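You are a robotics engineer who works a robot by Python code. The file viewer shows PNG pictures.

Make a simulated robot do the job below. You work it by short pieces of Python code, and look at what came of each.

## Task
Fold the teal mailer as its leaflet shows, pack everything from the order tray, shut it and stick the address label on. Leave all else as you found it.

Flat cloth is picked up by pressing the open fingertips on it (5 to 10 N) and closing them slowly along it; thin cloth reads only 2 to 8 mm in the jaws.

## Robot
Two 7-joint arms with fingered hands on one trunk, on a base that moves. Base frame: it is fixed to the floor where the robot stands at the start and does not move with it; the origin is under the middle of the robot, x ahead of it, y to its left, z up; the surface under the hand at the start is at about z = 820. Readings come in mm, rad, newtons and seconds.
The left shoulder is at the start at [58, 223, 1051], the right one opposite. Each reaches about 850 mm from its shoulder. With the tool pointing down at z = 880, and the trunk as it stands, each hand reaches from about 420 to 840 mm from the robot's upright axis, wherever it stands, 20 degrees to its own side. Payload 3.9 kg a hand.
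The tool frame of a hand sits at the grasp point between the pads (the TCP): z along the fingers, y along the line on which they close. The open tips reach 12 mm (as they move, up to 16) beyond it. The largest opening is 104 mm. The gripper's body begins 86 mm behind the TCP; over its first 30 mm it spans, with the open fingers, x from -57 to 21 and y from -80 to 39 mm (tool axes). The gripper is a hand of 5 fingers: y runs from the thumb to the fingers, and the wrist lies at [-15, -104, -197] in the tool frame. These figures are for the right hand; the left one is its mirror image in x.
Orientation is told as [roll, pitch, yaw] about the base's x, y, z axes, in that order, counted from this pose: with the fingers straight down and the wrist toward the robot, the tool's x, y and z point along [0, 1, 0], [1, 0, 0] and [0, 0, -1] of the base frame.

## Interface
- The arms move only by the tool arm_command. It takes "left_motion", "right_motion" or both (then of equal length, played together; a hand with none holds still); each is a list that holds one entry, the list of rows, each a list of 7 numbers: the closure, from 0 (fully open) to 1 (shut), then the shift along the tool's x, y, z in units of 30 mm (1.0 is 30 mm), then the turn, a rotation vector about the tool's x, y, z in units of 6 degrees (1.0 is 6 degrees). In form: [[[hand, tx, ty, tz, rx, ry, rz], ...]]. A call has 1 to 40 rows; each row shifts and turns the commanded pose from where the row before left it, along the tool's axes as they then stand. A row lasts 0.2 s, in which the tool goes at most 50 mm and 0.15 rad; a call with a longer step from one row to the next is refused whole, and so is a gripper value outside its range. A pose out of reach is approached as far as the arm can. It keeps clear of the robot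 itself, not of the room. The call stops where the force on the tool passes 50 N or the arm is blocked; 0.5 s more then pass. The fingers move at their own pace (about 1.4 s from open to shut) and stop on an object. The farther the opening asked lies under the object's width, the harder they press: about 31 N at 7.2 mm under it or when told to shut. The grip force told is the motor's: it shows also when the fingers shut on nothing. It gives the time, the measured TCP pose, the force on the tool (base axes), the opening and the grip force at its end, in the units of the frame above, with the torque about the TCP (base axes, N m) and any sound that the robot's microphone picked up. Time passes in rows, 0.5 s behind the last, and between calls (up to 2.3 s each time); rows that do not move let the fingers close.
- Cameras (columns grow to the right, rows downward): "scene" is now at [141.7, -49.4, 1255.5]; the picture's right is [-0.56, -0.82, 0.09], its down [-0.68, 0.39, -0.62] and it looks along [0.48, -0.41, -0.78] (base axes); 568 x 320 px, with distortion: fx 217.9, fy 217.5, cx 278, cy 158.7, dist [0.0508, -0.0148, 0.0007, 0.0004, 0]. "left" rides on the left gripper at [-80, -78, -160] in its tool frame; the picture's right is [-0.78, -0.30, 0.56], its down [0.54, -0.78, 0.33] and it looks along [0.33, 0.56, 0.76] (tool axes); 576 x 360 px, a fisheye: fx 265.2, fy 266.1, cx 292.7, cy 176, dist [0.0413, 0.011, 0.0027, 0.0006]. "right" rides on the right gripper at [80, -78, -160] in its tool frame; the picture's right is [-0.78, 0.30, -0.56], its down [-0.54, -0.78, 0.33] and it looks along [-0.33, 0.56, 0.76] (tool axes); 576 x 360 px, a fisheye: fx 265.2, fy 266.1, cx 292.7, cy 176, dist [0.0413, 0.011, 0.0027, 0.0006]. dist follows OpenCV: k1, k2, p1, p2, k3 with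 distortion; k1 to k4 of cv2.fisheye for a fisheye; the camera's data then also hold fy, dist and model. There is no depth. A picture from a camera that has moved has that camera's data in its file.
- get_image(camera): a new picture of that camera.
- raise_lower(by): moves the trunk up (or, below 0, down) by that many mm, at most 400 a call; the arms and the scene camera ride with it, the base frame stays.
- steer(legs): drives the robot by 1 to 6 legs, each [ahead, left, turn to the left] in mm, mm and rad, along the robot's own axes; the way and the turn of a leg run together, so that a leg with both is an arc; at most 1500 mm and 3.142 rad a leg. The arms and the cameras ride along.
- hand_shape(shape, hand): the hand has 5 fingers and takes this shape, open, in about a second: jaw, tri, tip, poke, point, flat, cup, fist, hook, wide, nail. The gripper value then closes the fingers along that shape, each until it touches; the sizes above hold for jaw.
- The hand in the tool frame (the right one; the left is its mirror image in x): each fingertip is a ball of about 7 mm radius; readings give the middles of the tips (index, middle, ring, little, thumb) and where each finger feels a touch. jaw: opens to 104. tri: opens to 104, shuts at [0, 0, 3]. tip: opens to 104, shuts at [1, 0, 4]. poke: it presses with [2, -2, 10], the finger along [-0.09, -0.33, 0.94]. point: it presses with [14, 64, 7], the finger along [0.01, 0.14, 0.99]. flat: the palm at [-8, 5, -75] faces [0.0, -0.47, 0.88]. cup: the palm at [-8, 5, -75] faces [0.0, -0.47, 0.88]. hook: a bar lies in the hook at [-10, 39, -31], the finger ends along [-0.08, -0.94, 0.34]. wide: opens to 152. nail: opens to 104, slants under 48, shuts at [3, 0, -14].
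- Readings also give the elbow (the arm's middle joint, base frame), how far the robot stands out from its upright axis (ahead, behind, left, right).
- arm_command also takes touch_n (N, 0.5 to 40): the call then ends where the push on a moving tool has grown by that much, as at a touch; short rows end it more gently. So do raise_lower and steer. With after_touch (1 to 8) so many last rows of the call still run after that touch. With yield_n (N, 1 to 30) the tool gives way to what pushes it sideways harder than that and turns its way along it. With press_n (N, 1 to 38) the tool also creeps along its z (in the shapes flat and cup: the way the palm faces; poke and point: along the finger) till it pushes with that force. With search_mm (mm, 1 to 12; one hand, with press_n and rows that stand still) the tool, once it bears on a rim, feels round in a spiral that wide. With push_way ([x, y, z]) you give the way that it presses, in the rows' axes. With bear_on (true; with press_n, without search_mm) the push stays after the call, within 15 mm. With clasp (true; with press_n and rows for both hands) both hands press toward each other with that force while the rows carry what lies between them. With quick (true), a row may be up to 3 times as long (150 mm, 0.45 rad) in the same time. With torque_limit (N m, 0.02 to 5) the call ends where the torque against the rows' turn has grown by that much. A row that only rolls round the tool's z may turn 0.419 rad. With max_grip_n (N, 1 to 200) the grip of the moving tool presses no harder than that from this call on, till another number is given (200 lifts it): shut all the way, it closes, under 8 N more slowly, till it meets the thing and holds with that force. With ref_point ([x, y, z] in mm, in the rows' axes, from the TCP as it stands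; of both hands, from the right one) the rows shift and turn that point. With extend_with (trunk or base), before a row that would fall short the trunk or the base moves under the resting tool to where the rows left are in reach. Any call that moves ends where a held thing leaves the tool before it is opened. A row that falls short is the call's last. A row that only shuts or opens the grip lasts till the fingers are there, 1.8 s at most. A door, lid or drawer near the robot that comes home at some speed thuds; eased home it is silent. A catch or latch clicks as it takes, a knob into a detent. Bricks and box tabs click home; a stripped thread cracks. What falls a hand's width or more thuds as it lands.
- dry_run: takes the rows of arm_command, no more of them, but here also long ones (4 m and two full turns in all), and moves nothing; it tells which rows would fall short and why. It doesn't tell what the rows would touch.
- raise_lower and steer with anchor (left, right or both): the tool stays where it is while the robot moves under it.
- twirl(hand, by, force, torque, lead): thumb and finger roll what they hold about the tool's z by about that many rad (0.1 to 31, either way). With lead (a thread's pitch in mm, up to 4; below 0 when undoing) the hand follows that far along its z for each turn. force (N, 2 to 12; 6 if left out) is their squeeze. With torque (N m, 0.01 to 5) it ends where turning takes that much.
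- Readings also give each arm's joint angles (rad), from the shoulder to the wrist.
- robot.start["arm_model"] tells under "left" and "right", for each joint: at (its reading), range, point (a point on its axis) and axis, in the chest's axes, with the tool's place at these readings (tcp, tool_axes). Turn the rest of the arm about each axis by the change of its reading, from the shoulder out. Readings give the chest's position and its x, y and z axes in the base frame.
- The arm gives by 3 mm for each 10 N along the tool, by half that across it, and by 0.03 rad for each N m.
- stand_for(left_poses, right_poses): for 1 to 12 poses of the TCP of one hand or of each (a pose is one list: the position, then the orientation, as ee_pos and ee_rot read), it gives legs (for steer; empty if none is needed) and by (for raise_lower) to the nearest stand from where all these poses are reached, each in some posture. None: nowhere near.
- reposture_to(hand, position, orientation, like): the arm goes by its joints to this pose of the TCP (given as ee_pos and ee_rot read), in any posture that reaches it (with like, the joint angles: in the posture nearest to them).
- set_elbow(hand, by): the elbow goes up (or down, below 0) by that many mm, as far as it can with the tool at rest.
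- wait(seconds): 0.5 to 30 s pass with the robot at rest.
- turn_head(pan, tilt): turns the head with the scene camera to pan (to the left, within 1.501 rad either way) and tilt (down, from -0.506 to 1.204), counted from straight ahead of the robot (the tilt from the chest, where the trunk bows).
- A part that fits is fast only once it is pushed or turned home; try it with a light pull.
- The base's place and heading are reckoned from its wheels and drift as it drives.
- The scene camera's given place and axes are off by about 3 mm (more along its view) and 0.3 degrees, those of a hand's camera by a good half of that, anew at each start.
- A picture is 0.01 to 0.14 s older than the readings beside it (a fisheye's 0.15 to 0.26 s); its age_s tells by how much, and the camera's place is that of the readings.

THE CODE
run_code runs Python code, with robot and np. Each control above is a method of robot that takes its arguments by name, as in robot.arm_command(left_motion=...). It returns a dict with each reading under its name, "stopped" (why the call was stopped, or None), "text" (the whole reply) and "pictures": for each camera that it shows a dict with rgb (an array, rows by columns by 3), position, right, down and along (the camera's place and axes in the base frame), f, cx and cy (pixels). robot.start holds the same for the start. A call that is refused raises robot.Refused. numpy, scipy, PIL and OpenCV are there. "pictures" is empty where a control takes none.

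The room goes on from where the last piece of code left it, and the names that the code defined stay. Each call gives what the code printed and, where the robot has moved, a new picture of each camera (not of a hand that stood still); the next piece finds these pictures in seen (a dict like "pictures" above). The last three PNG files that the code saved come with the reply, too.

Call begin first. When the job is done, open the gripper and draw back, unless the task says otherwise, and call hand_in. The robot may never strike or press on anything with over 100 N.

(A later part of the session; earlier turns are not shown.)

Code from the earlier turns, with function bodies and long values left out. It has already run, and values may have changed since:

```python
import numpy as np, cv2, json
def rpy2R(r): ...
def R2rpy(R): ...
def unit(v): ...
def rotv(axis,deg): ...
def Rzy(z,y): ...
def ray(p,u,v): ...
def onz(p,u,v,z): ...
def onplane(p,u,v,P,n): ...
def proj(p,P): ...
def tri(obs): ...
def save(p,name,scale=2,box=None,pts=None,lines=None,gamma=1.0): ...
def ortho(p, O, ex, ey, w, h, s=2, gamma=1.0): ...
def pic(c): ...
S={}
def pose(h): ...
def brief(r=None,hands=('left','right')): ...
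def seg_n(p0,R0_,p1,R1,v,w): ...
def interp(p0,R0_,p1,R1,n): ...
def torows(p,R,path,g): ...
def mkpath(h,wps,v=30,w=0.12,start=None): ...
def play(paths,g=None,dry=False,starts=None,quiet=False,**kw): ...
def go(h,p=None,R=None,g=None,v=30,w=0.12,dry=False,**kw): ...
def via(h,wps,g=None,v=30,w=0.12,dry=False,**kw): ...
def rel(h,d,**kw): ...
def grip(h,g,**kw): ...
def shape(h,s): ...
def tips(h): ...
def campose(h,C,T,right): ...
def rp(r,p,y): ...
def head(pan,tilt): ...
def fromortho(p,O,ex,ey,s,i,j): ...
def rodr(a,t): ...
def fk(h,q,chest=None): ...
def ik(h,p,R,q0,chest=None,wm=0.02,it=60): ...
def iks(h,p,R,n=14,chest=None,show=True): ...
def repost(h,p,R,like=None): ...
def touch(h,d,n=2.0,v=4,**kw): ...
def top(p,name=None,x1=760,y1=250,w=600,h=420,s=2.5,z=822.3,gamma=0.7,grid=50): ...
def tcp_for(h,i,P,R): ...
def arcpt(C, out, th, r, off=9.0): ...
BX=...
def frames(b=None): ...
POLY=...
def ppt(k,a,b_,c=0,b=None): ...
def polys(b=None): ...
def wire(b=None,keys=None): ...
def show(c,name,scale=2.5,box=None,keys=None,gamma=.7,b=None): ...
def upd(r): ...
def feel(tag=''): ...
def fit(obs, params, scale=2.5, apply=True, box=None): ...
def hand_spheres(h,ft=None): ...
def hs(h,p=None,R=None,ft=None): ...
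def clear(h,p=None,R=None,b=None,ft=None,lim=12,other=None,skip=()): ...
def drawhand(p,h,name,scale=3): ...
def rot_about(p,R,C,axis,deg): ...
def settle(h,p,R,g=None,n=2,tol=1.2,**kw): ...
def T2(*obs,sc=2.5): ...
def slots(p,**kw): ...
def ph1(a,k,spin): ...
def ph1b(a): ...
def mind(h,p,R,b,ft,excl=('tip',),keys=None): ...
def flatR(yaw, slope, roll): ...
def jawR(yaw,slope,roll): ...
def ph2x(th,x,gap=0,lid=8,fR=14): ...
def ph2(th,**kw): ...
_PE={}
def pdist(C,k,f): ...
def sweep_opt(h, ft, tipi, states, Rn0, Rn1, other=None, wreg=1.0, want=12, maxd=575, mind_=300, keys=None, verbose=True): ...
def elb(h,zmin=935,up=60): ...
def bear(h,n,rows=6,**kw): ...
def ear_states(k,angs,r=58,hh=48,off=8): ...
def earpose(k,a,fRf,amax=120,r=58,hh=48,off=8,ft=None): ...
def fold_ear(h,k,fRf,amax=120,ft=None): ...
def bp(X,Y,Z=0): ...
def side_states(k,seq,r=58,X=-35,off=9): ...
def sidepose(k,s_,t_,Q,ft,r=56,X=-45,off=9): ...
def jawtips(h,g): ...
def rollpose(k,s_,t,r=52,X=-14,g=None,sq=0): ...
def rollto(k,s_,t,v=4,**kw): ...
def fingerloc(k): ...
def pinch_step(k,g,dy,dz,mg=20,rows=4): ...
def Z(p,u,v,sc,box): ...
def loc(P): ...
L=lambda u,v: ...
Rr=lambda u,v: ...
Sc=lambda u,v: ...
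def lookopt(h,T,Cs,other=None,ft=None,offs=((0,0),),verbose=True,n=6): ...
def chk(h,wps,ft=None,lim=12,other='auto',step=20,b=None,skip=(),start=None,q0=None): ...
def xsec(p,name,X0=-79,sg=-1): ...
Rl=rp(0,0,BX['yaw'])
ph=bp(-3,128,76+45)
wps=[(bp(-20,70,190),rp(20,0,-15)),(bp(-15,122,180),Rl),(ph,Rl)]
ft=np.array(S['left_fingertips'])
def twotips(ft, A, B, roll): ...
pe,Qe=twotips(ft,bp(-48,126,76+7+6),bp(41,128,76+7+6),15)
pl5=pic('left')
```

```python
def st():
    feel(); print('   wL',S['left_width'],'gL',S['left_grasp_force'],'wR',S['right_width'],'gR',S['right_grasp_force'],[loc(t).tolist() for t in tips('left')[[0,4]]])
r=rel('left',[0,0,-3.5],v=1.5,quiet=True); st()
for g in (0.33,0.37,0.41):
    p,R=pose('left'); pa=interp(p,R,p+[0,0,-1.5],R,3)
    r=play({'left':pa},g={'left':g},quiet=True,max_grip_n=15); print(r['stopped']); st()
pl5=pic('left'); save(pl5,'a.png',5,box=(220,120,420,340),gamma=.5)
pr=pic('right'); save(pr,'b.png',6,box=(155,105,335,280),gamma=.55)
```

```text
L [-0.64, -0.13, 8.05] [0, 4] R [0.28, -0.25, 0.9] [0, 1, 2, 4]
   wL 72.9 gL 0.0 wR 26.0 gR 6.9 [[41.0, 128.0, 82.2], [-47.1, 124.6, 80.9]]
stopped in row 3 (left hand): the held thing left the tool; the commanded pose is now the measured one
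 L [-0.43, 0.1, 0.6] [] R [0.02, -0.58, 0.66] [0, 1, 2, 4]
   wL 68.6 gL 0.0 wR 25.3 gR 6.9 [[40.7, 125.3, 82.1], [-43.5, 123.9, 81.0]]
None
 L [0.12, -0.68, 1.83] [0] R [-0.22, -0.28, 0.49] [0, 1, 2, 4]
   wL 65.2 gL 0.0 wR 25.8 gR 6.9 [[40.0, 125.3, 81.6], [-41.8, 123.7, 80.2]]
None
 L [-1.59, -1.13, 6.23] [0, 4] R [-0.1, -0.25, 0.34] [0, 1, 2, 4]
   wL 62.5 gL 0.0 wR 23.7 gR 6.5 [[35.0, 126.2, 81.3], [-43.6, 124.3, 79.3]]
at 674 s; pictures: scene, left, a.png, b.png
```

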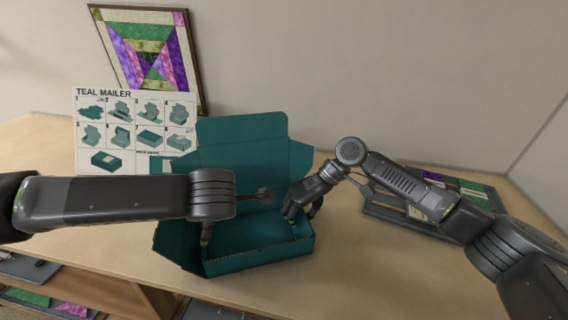

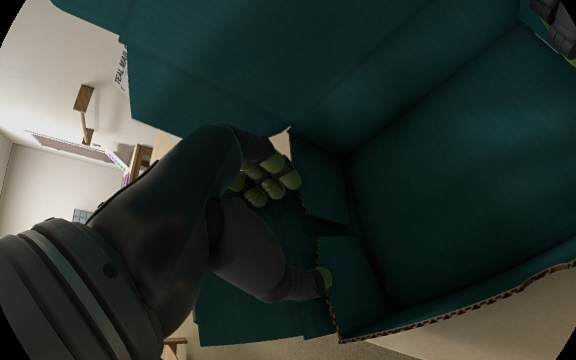

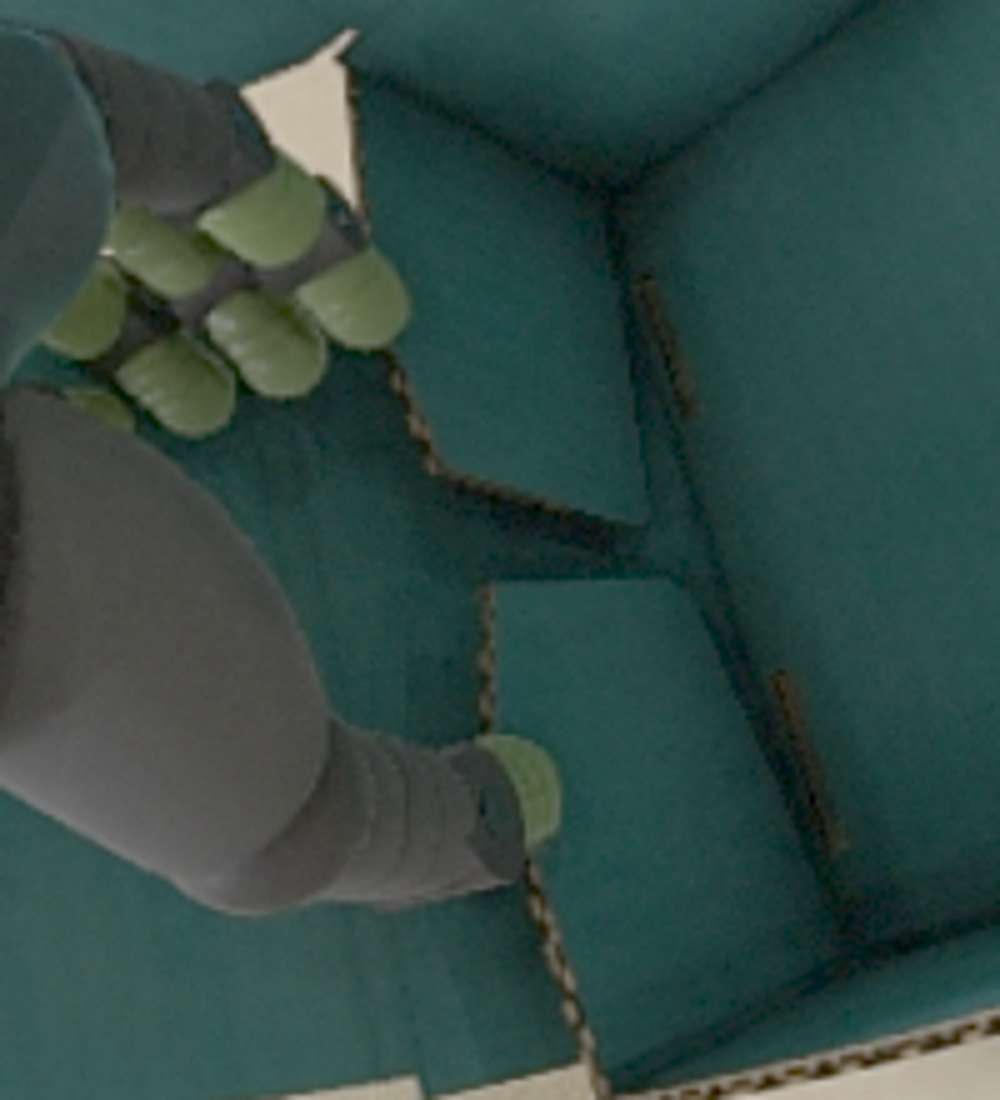

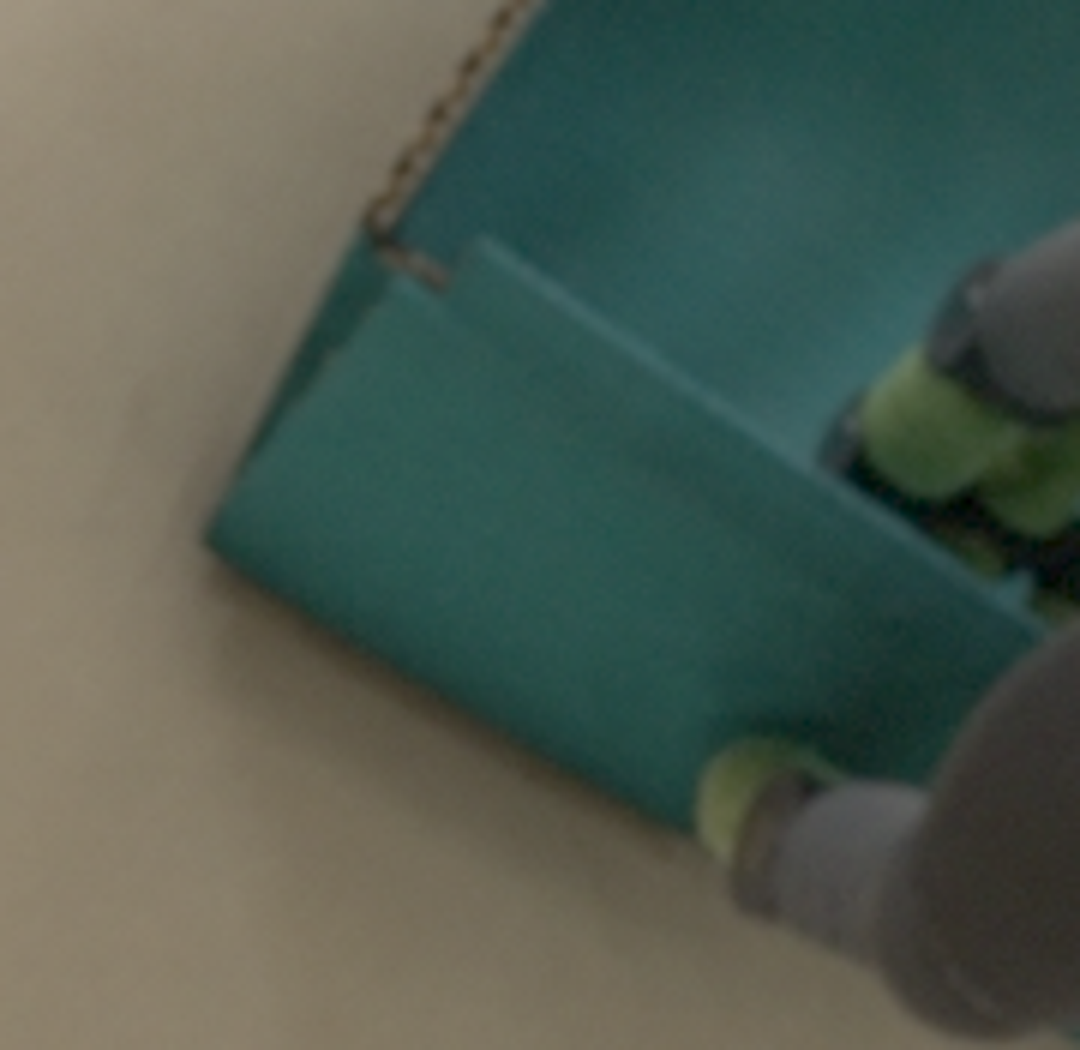

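```python
for g in (0.45,0.49,0.53):
    p,R=pose('left'); pa=interp(p,R,p+[0,0,-2.0],R,3)
    r=play({'left':pa},g={'left':g},quiet=True); print(r['stopped']); st()
    for l in r['text'].split('\n'):
        if any(x in l.lower() for x in('sound','click','heard')): print('   ',l)
pl5=pic('left'); save(pl5,'a.png',5,box=(220,120,420,340),gamma=.5)
pr=pic('right'); save(pr,'b.png',6,box=(155,105,335,280),gamma=.55)
```

```text
stopped in row 3 (left hand): the held thing left the tool; the commanded pose is now the measured one
 L [-0.07, -0.32, 1.06] [0, 4] R [-0.12, -0.3, 0.03] [0, 1, 2, 4]
   wL 57.3 gL 0.0 wR 22.4 gR 7.1 [[38.6, 127.1, 80.2], [-34.6, 125.1, 78.9]]
None
 L [-1.77, -1.49, 4.24] [0] R [0.06, -0.39, 0.38] [0, 1, 2, 4]
   wL 52.8 gL 0.0 wR 21.7 gR 6.6 [[33.3, 125.2, 81.7], [-34.1, 124.8, 79.9]]
None
 L [0.97, -0.86, 2.38] [4] R [-0.18, 0.53, 0.05] [0, 1, 2, 4]
   wL 48.6 gL 0.1 wR 21.4 gR 7.3 [[33.1, 126.0, 75.9], [-30.7, 125.6, 75.3]]
at 679 s; pictures: scene, left, a.png, b.png
```

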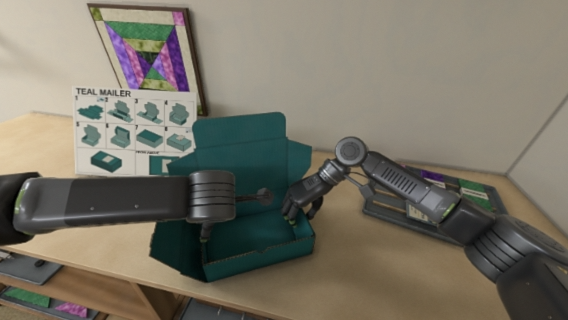

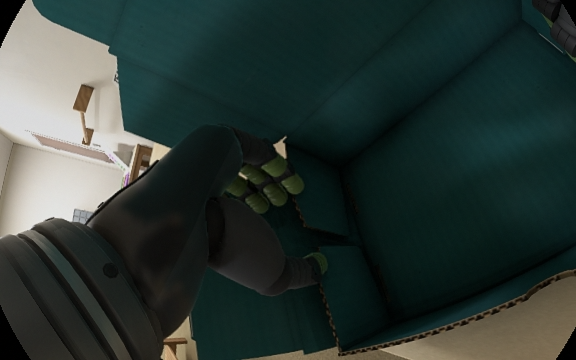

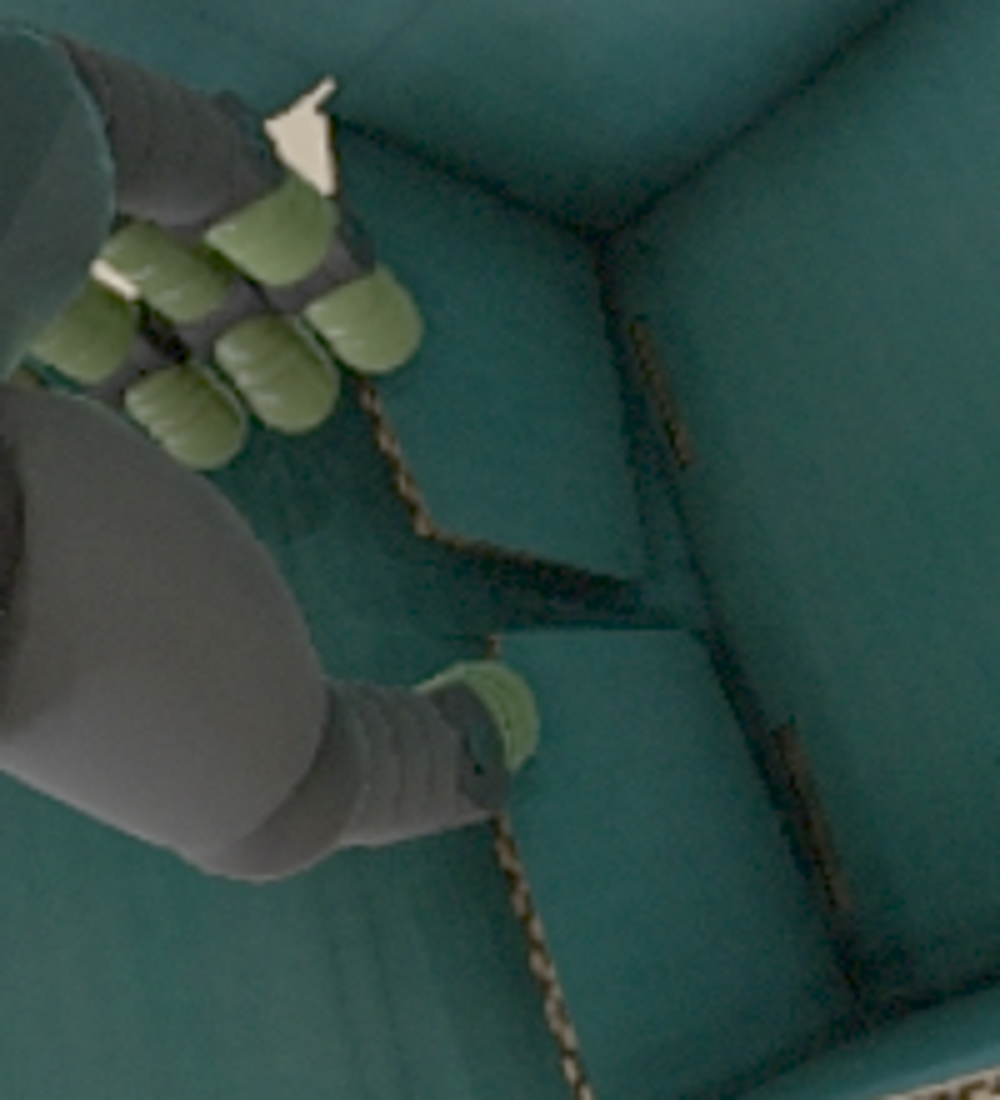

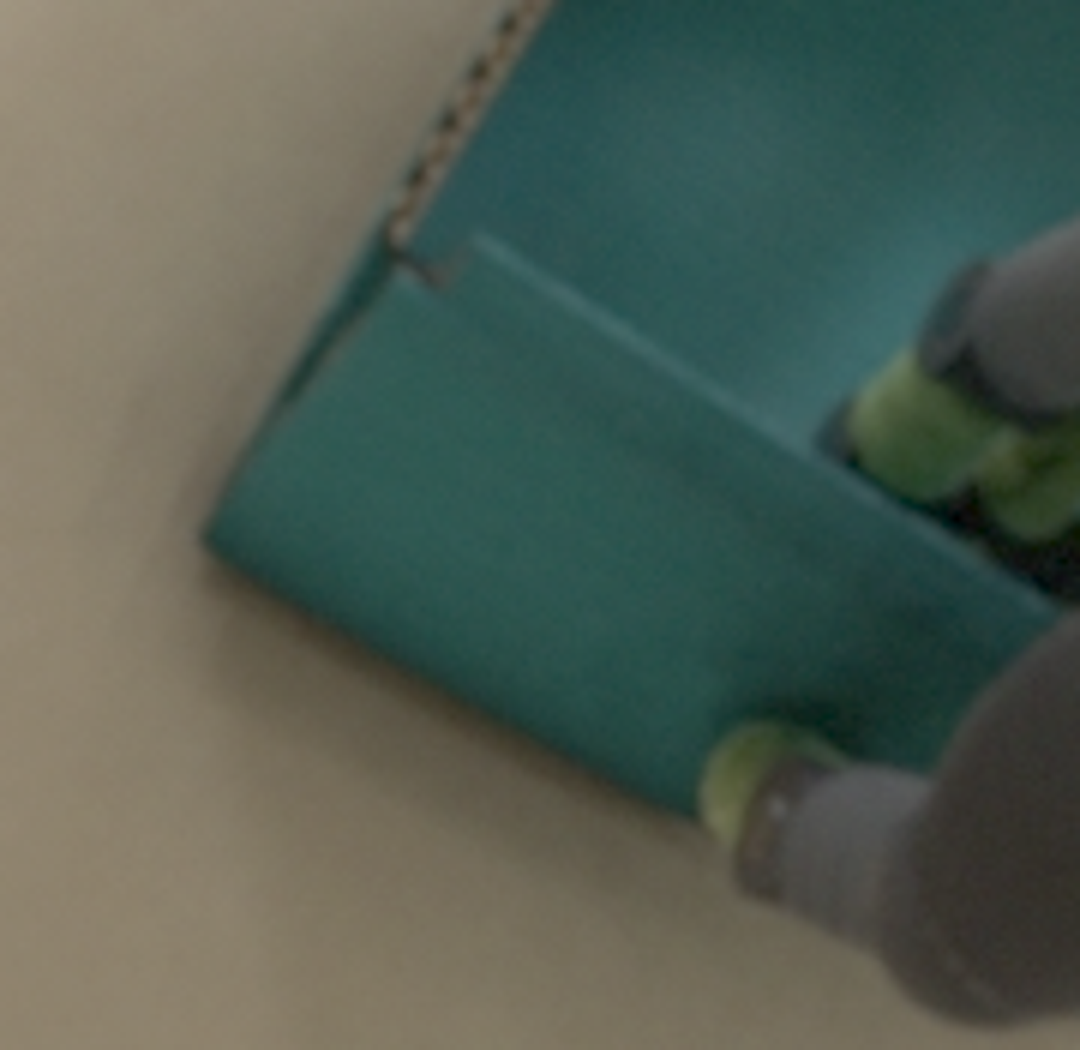

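```python
r=pinch_step('R',1.0,2,-2,mg=20,rows=4); st()
pl5=pic('left'); save(pl5,'a.png',2.5,gamma=.5)
pr=pic('right'); save(pr,'b.png',4,box=(155,85,435,310),gamma=.55)
ps=pic('scene'); save(ps,'c.png',7,box=(140,170,330,295),gamma=.55)
```

```text
g1.00 w15.3 grip 20.2 L [0.19, -0.26, -0.05] [4] R [-0.2, 0.89, -0.04] [0, 1, 2, 4]
     [(20.9, 35.4), (20.8, 37.3), (1.6, 36.9)]
 L [0.43, -0.53, -0.07] [4] R [-0.05, 0.39, -0.1] [0, 1, 2, 4]
   wL 49.0 gL 0.1 wR 14.8 gR 19.4 [[32.3, 125.7, 77.2], [-30.8, 124.7, 76.3]]
at 682 s; pictures: scene, right, a.png, b.png, c.png
```

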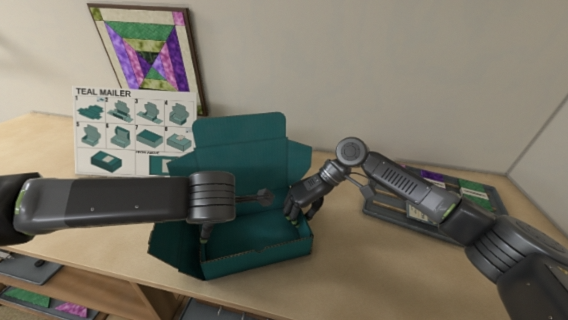

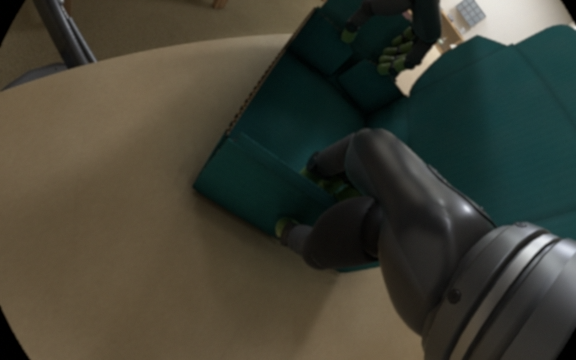

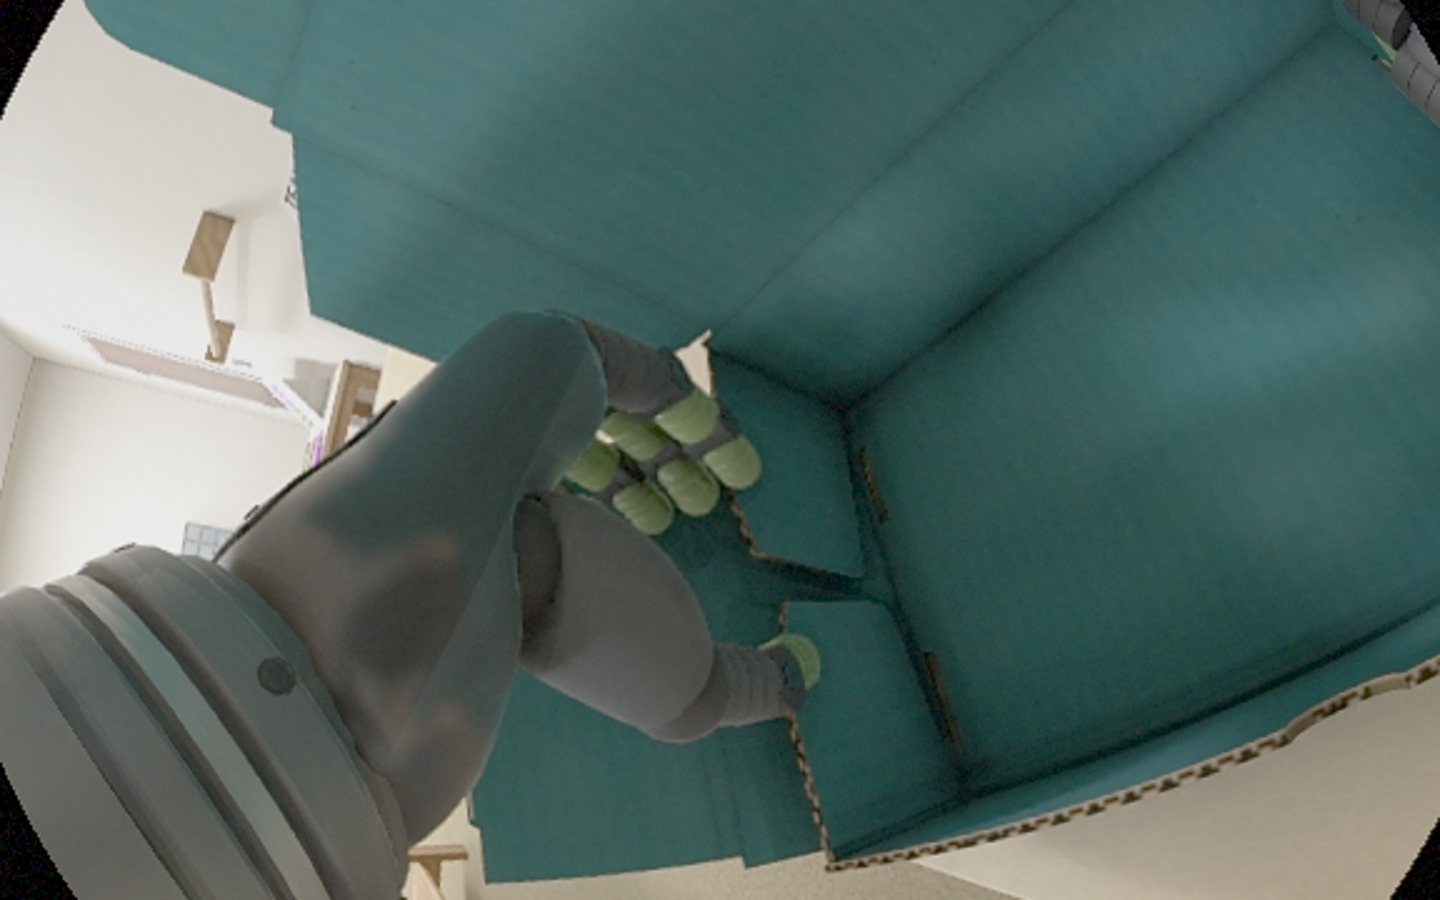

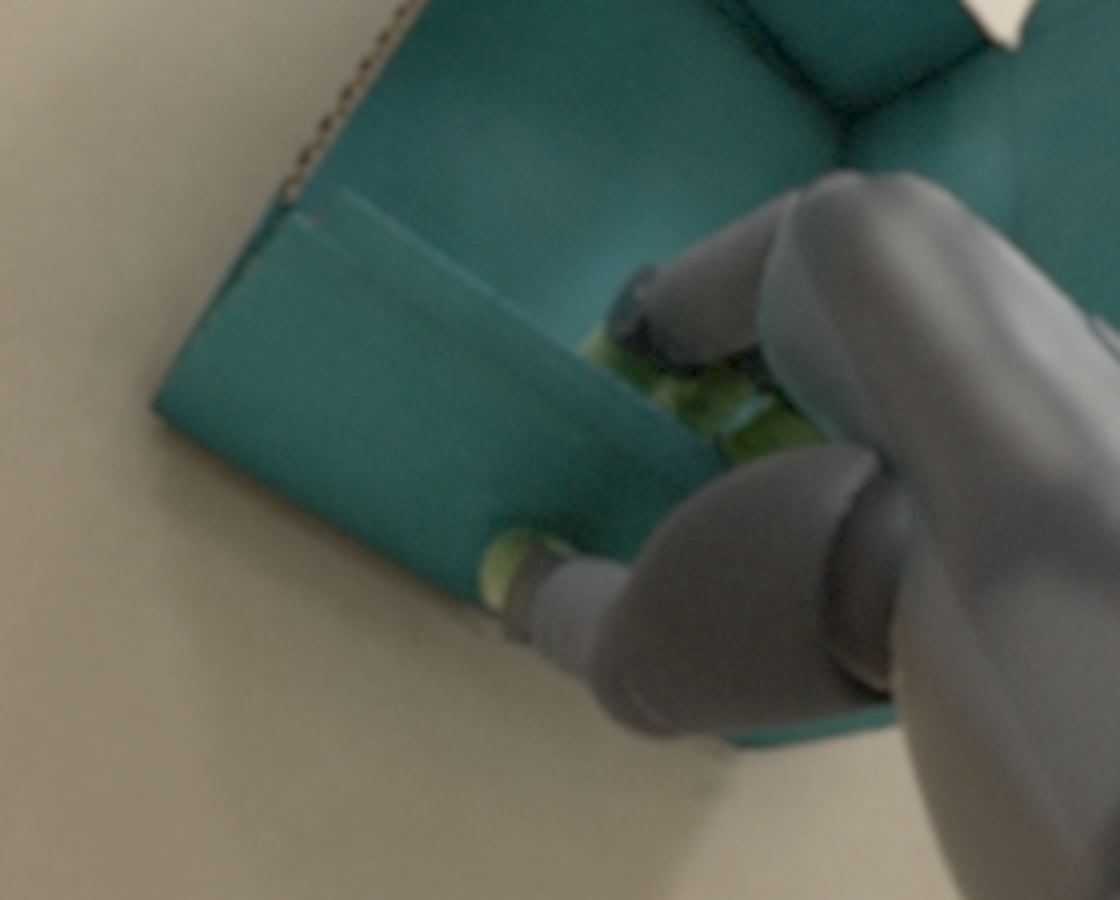

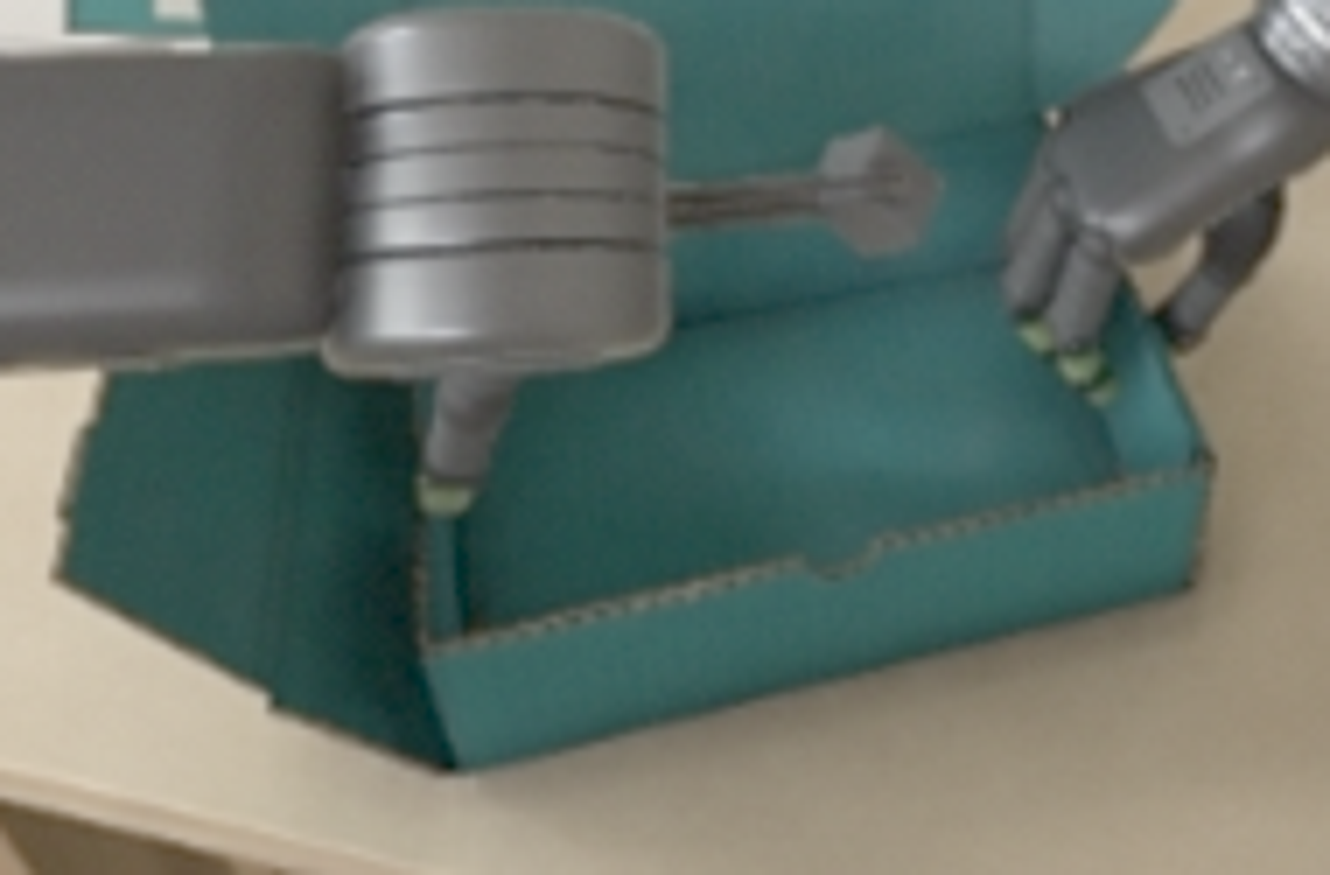

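```python
r=pinch_step('R',1.0,1,-1,mg=32,rows=5); print(r['text'][-300:]); st()
r=pinch_step('R',1.0,0,-3,mg=32,rows=5); st()
pr=pic('right'); save(pr,'b.png',4,box=(155,85,435,310),gamma=.55)
ps=pic('scene'); save(ps,'c.png',7,box=(140,170,330,295),gamma=.55)
```

```text
g1.00 w12.8 grip 30.5 L [-0.01, -0.35, -0.22] [] R [0.09, 0.12, 0.46] [0, 1, 2, 4]
     [(19.8, 34.9), (19.4, 36.7), (1.0, 36.2)]
5, -2.094]
trunk travel left (down, up): [-221.0, 171.0]
robot x, y, heading: [48.8, -27.6, -0.005]
stands out: [586.0, 406.0, 409.0, 503.0]
chest position: [52.8, -25.9, 1104.2]
chest axes: [[0.9942, -0.0002, -0.1072], [0.0003, 1.0, 0.0006], [0.1072, -0.0006, 0.9942]]
head pan, tilt: [-0.15, 0.499]
 L [0.16, 0.11, -0.02] [] R [0.75, -0.07, 0.85] [0, 1, 2, 4]
   wL 49.0 gL 0.0 wR 12.7 gR 30.8 [[32.3, 125.8, 77.1], [-30.8, 124.8, 76.2]]
g1.00 w12.9 grip 30.7 L [0.03, 0.18, -0.12] [] R [-0.25, 0.49, 5.9] [0, 1, 2, 4]
     [(19.2, 35.3), (18.2, 36.9), (1.1, 35.9)]
 L [0.05, 0.25, 0.17] [] R [-0.47, 0.51, 6.47] [0, 1, 2, 4]
   wL 49.0 gL 0.0 wR 12.9 gR 30.8 [[32.2, 125.9, 77.2], [-31.0, 124.9, 76.3]]
at 687 s; pictures: scene, b.png, c.png
```

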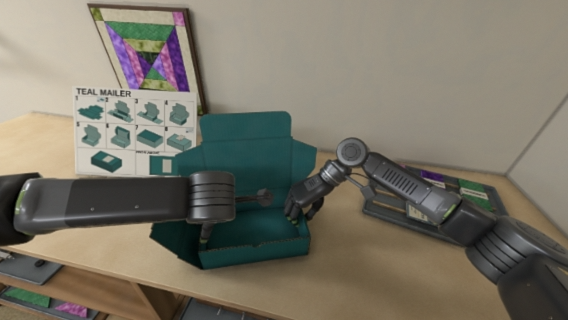

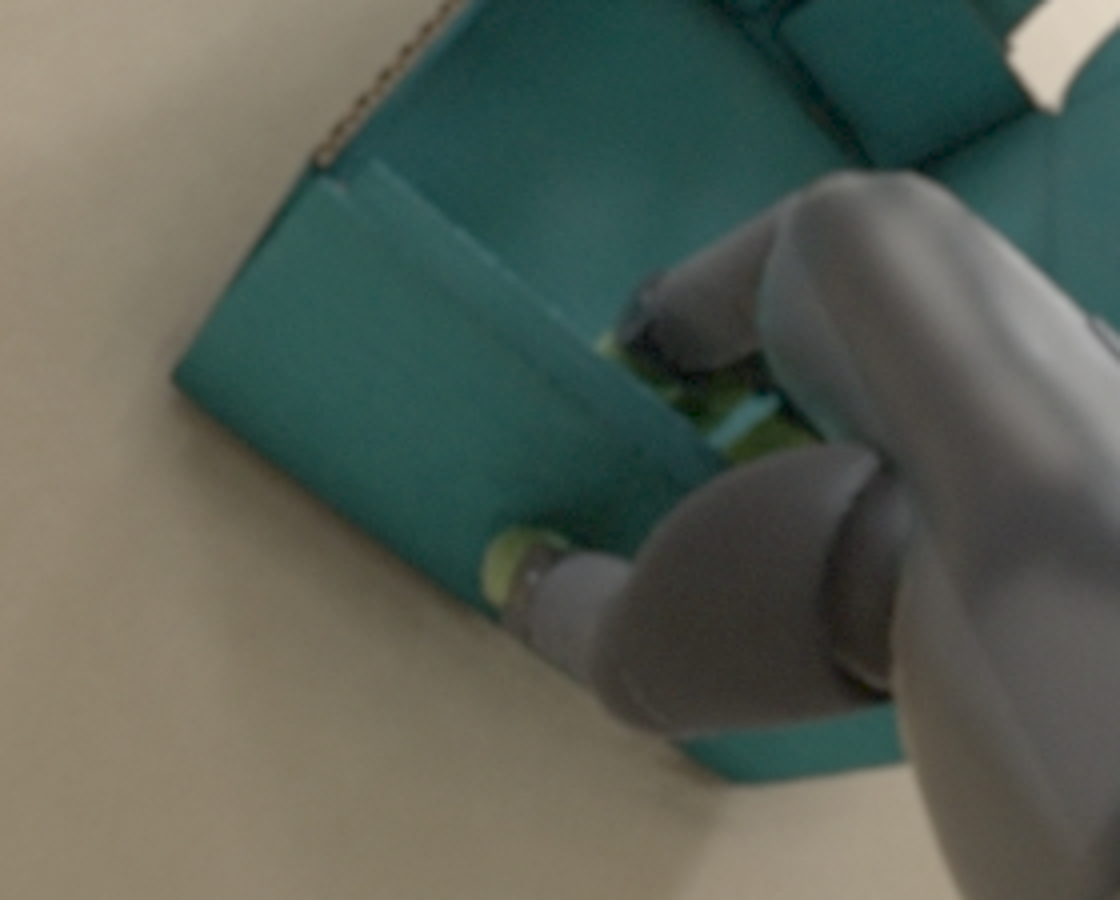

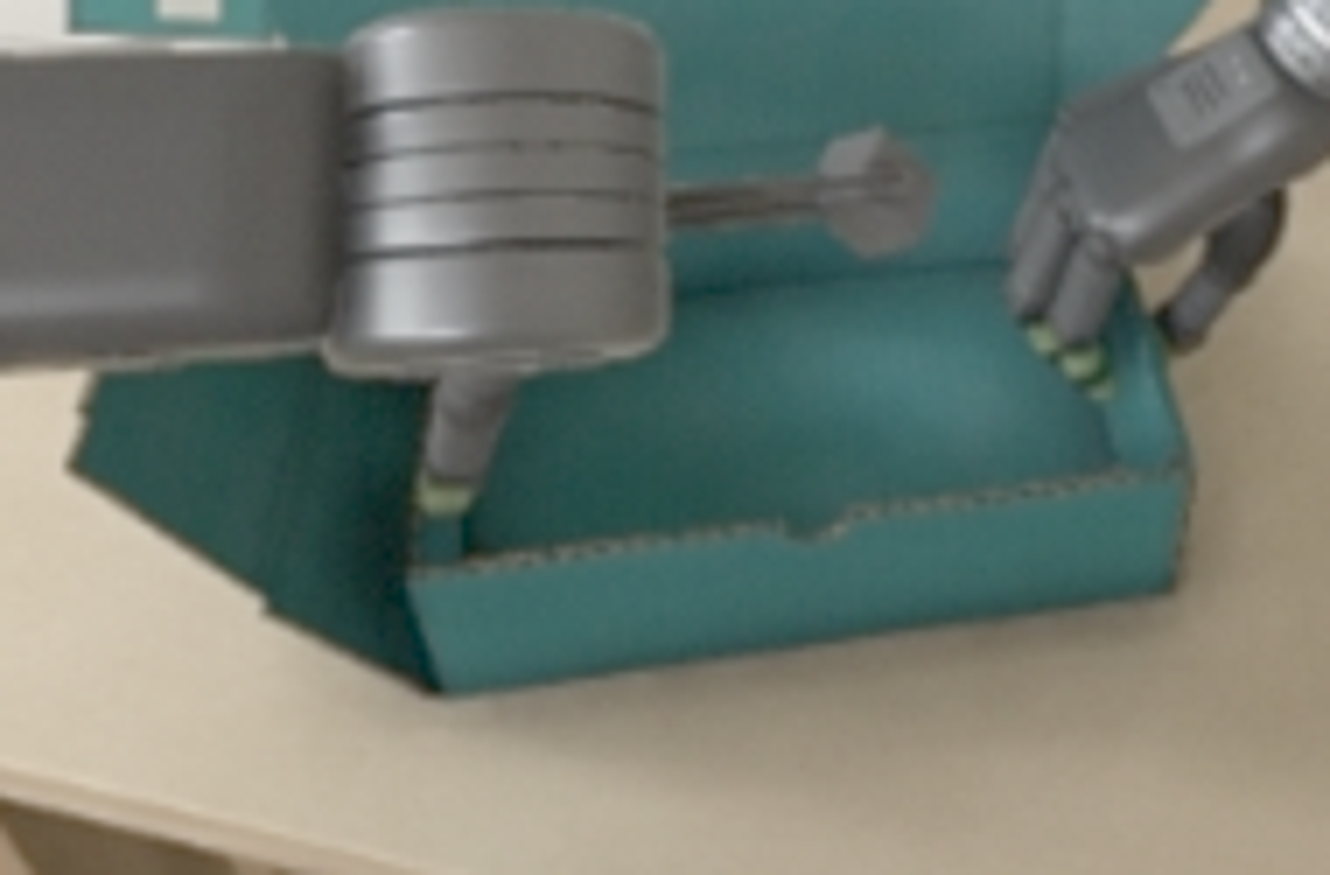

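```python
rel('left',[0,-8,50],v=12,quiet=True)
pl=pic('left'); ps=pic('scene')
BX.update(F=90,B=90,SL=55,tR=80,iR=92,SR=90)
fit([(ps,'floor',(-82.5,126),[(440,695)]),(ps,'floor',(-82.5,-126),[(1175,588)])],['x','y','yaw'],scale=7,box=(140,170))
BX['x']-=6
show(pl,'a.png',2.5)
```

```text
{'x': 571.7, 'y': -40.1, 'yaw': 0.4} res px [0.4, 0.1, -0.4, 0.1]
at 689 s; pictures: scene, left, a.png
```

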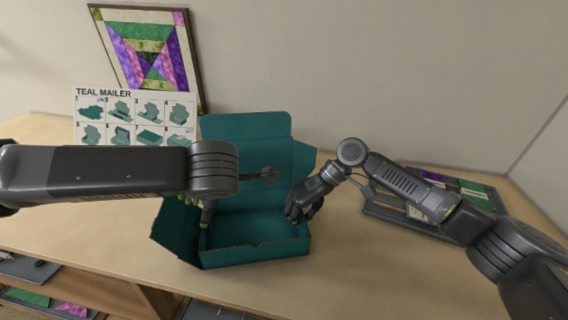

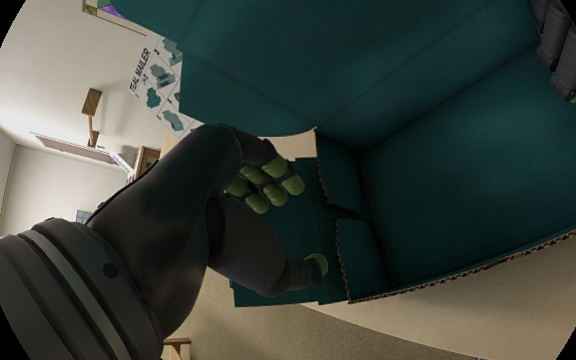

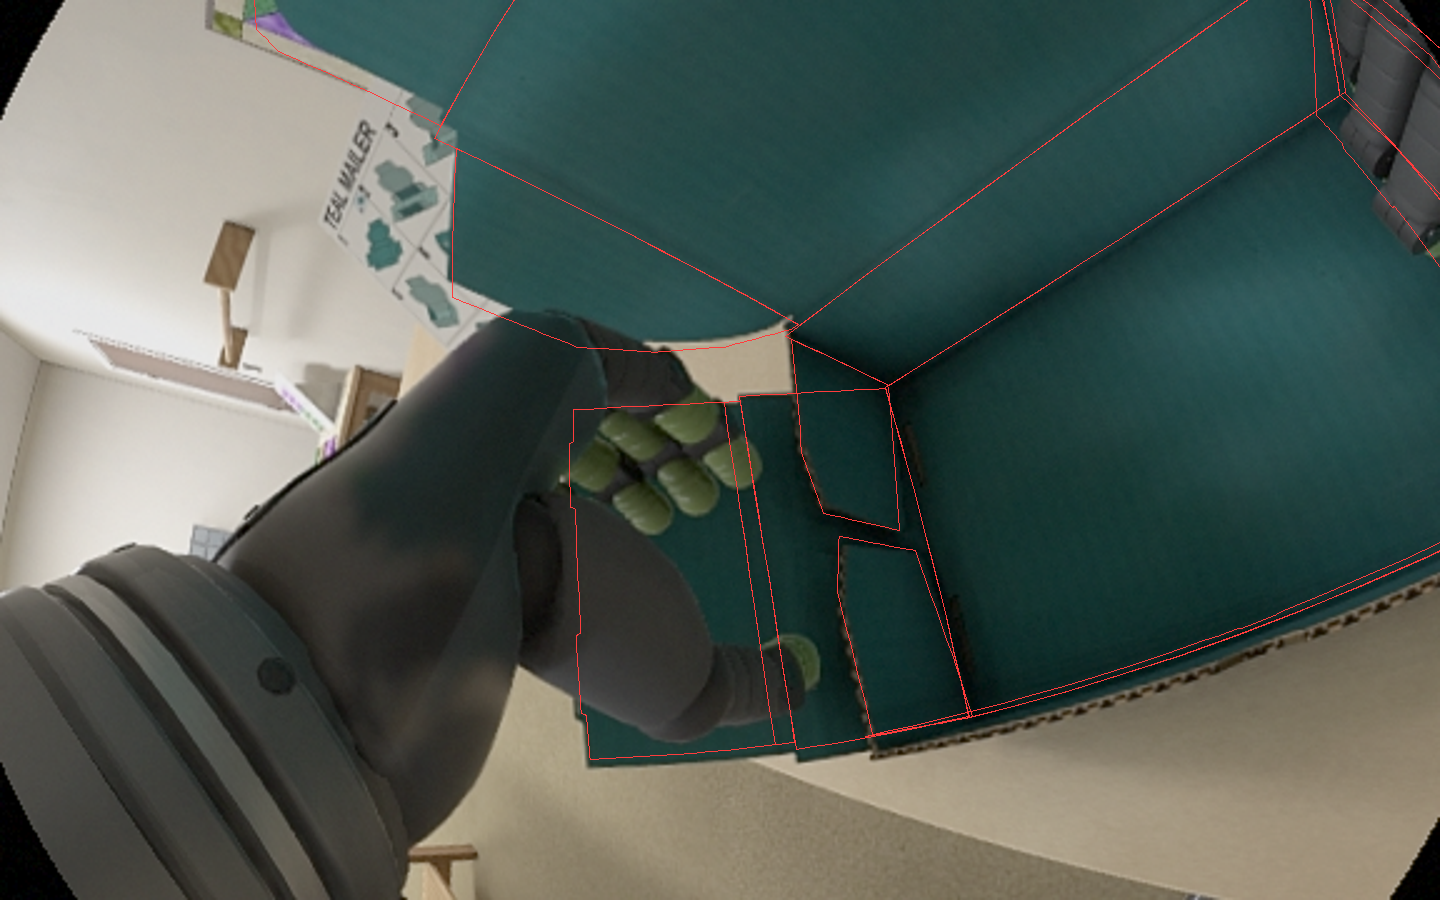

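```python
BX['x']-=2; BX['lid']=-6
Rl=rp(0,0,-82); 
wps=[(bp(-30,70,165),rp(0,0,-30)),(bp(-22,25,150),Rl),(bp(-18,15,30),Rl)]
chk('left',wps)
via('left',wps,v=20,w=.1); feel()
pl=pic('left'); save(pl,'a.png',2.5,gamma=.55)
c=proj(pl,bp(-10,-115,25))[0].astype(int); bx2=(c[0]-100,max(0,c[1]-80),c[0]+100,c[1]+80); print(bx2); show(pl,'b.png',6,box=bx2,gamma=.45,keys=['floor'])
```

```text
n 20 ik worst 0.0 margin 0.38 elbow zmin 1023 end elbow [ 381.  333. 1023.]
  | right_touch: [[6.3, 11.4, 2.8], [-10.1, 10.0, 0.8], [-27.4, 8.7, -2.2], -, [0.0, 2.0, 1.2]]
  | left joints allow a turn about the tool's z of: [2.443, -3.316]
left [545.7, -24.9, 850.6] rpy [0.0, -0.1, -82.1] F [-0.5, 0.4, 0.1] w 49.0 g 0.0
 L [0.19, -0.11, 0.03] [] R [0.3, -0.13, 4.99] [0, 1, 2, 4]
(np.int64(167), np.int64(29), np.int64(367), np.int64(189))
at 695 s; pictures: scene, left, a.png, b.png
```

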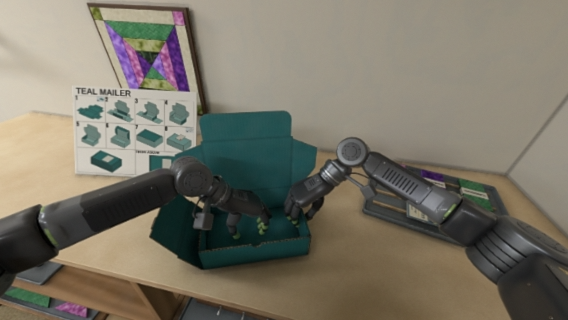

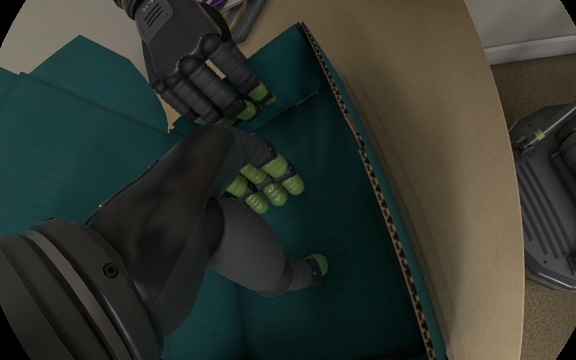

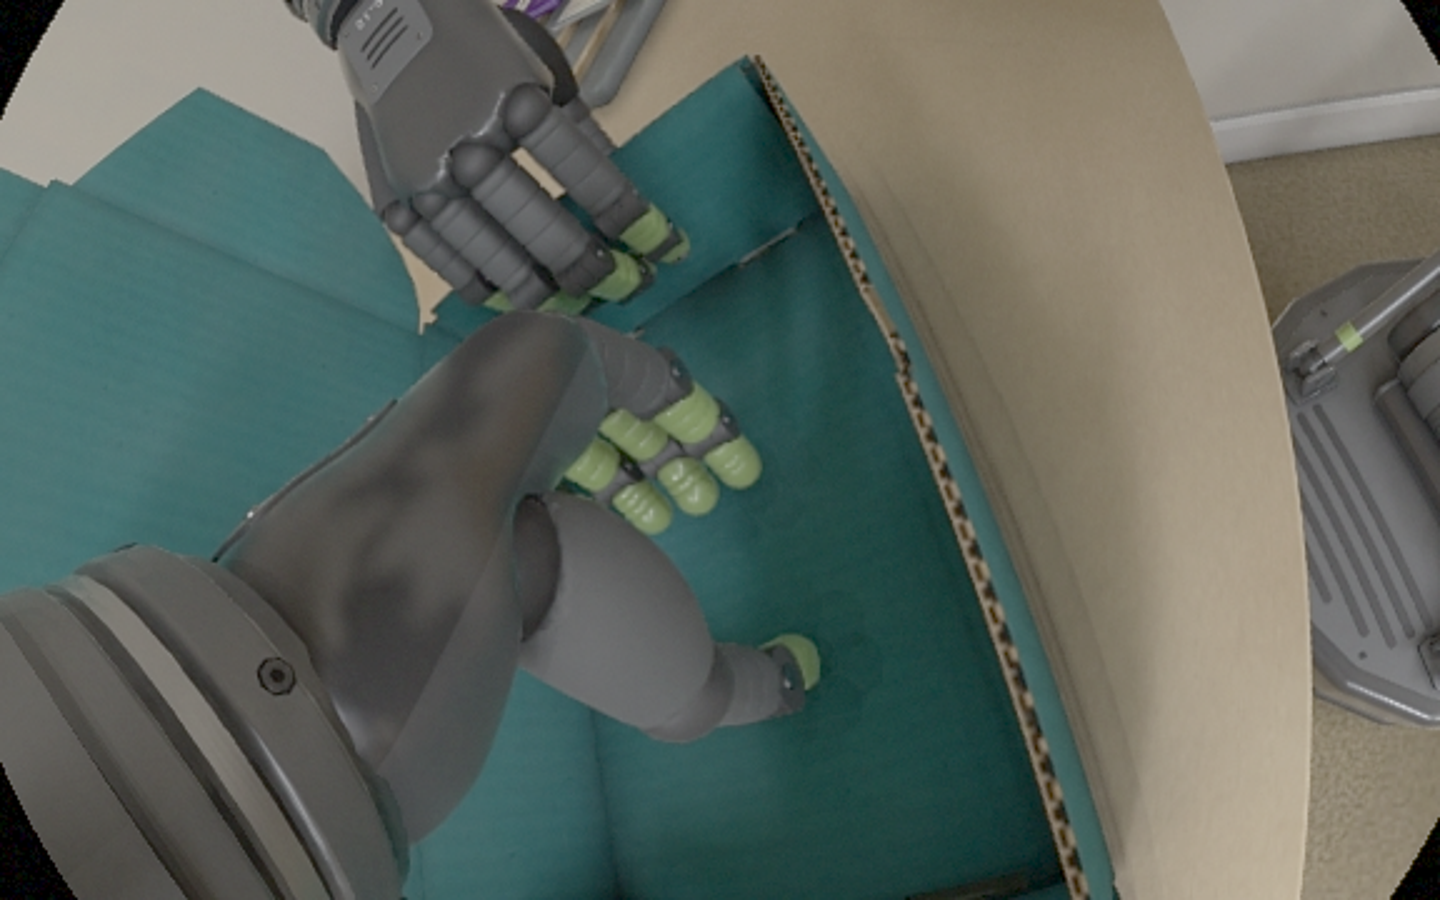

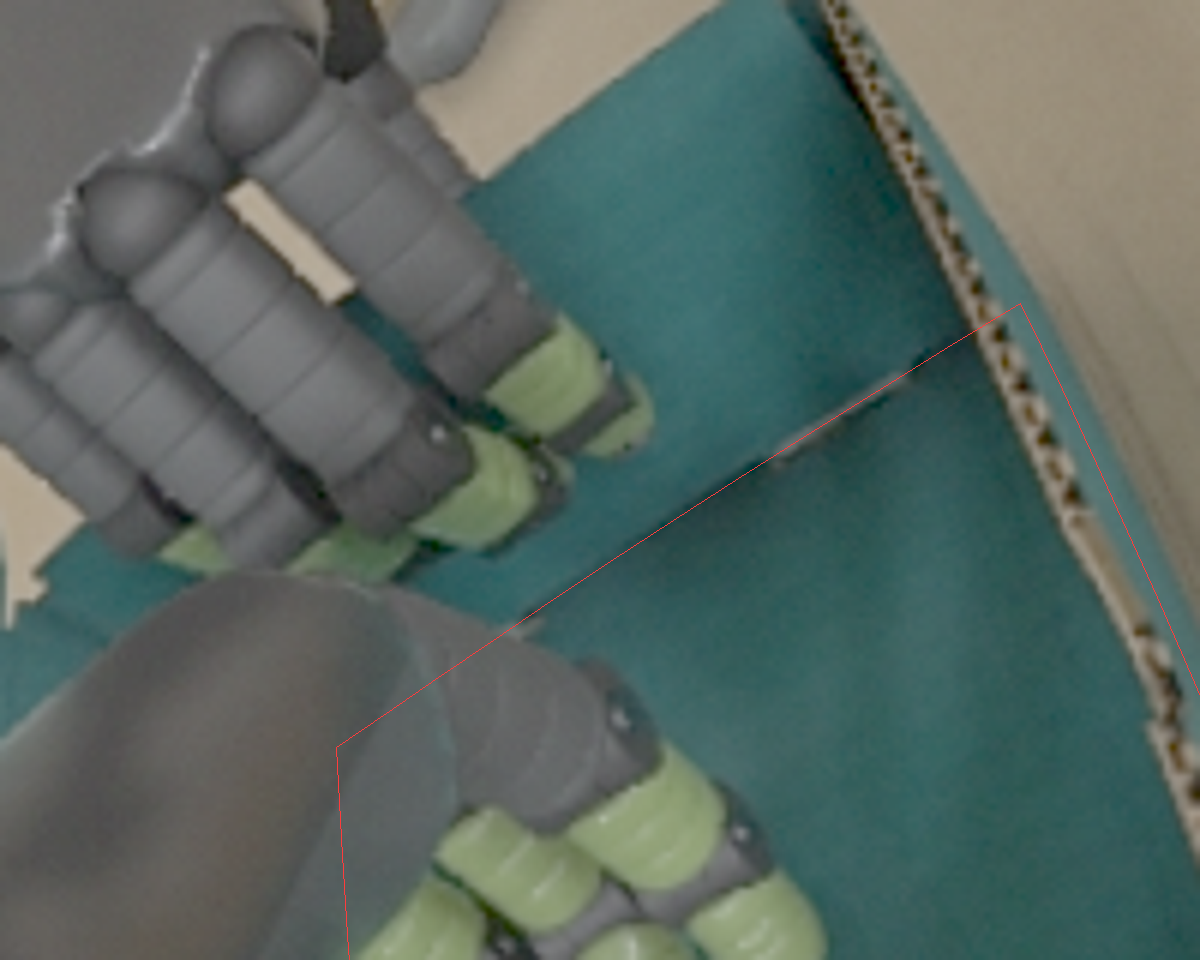

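```python
def snd(r):
    for l in r['text'].split('\n'):
        if any(x in l.lower() for x in('sound','click','heard','microphone','thud')): print('  ♪',l)
r=pinch_step('R',1.0,0,2,mg=6,rows=3)
r=pinch_step('R',1.0,0,-12,mg=6,rows=6)
r=pinch_step('R',1.0,0,-10,mg=6,rows=5)
pl=pic('left'); save(pl,'a.png',6,box=bx2,gamma=.45)
```

```text
g1.00 w13.8 grip 6.2 L [0.32, 0.08, -0.33] [] R [0.07, 1.18, 2.77] [0, 4]
     [(11.7, 34.9), (14.1, 36.8), (-8.3, 35.4)]
g1.00 w12.0 grip 5.9 L [-0.06, 0.05, -0.11] [] R [0.08, 1.07, 3.48] [0, 4]
     [(11.9, 22.5), (14.9, 23.4), (-6.9, 22.2)]
g1.00 w12.0 grip 6.0 L [-0.12, 0.04, 0.1] [] R [0.14, 0.51, 3.54] [0, 4]
     [(12.9, 12.4), (15.9, 13.4), (-5.9, 12.2)]
at 701 s; pictures: scene, right, a.png
```

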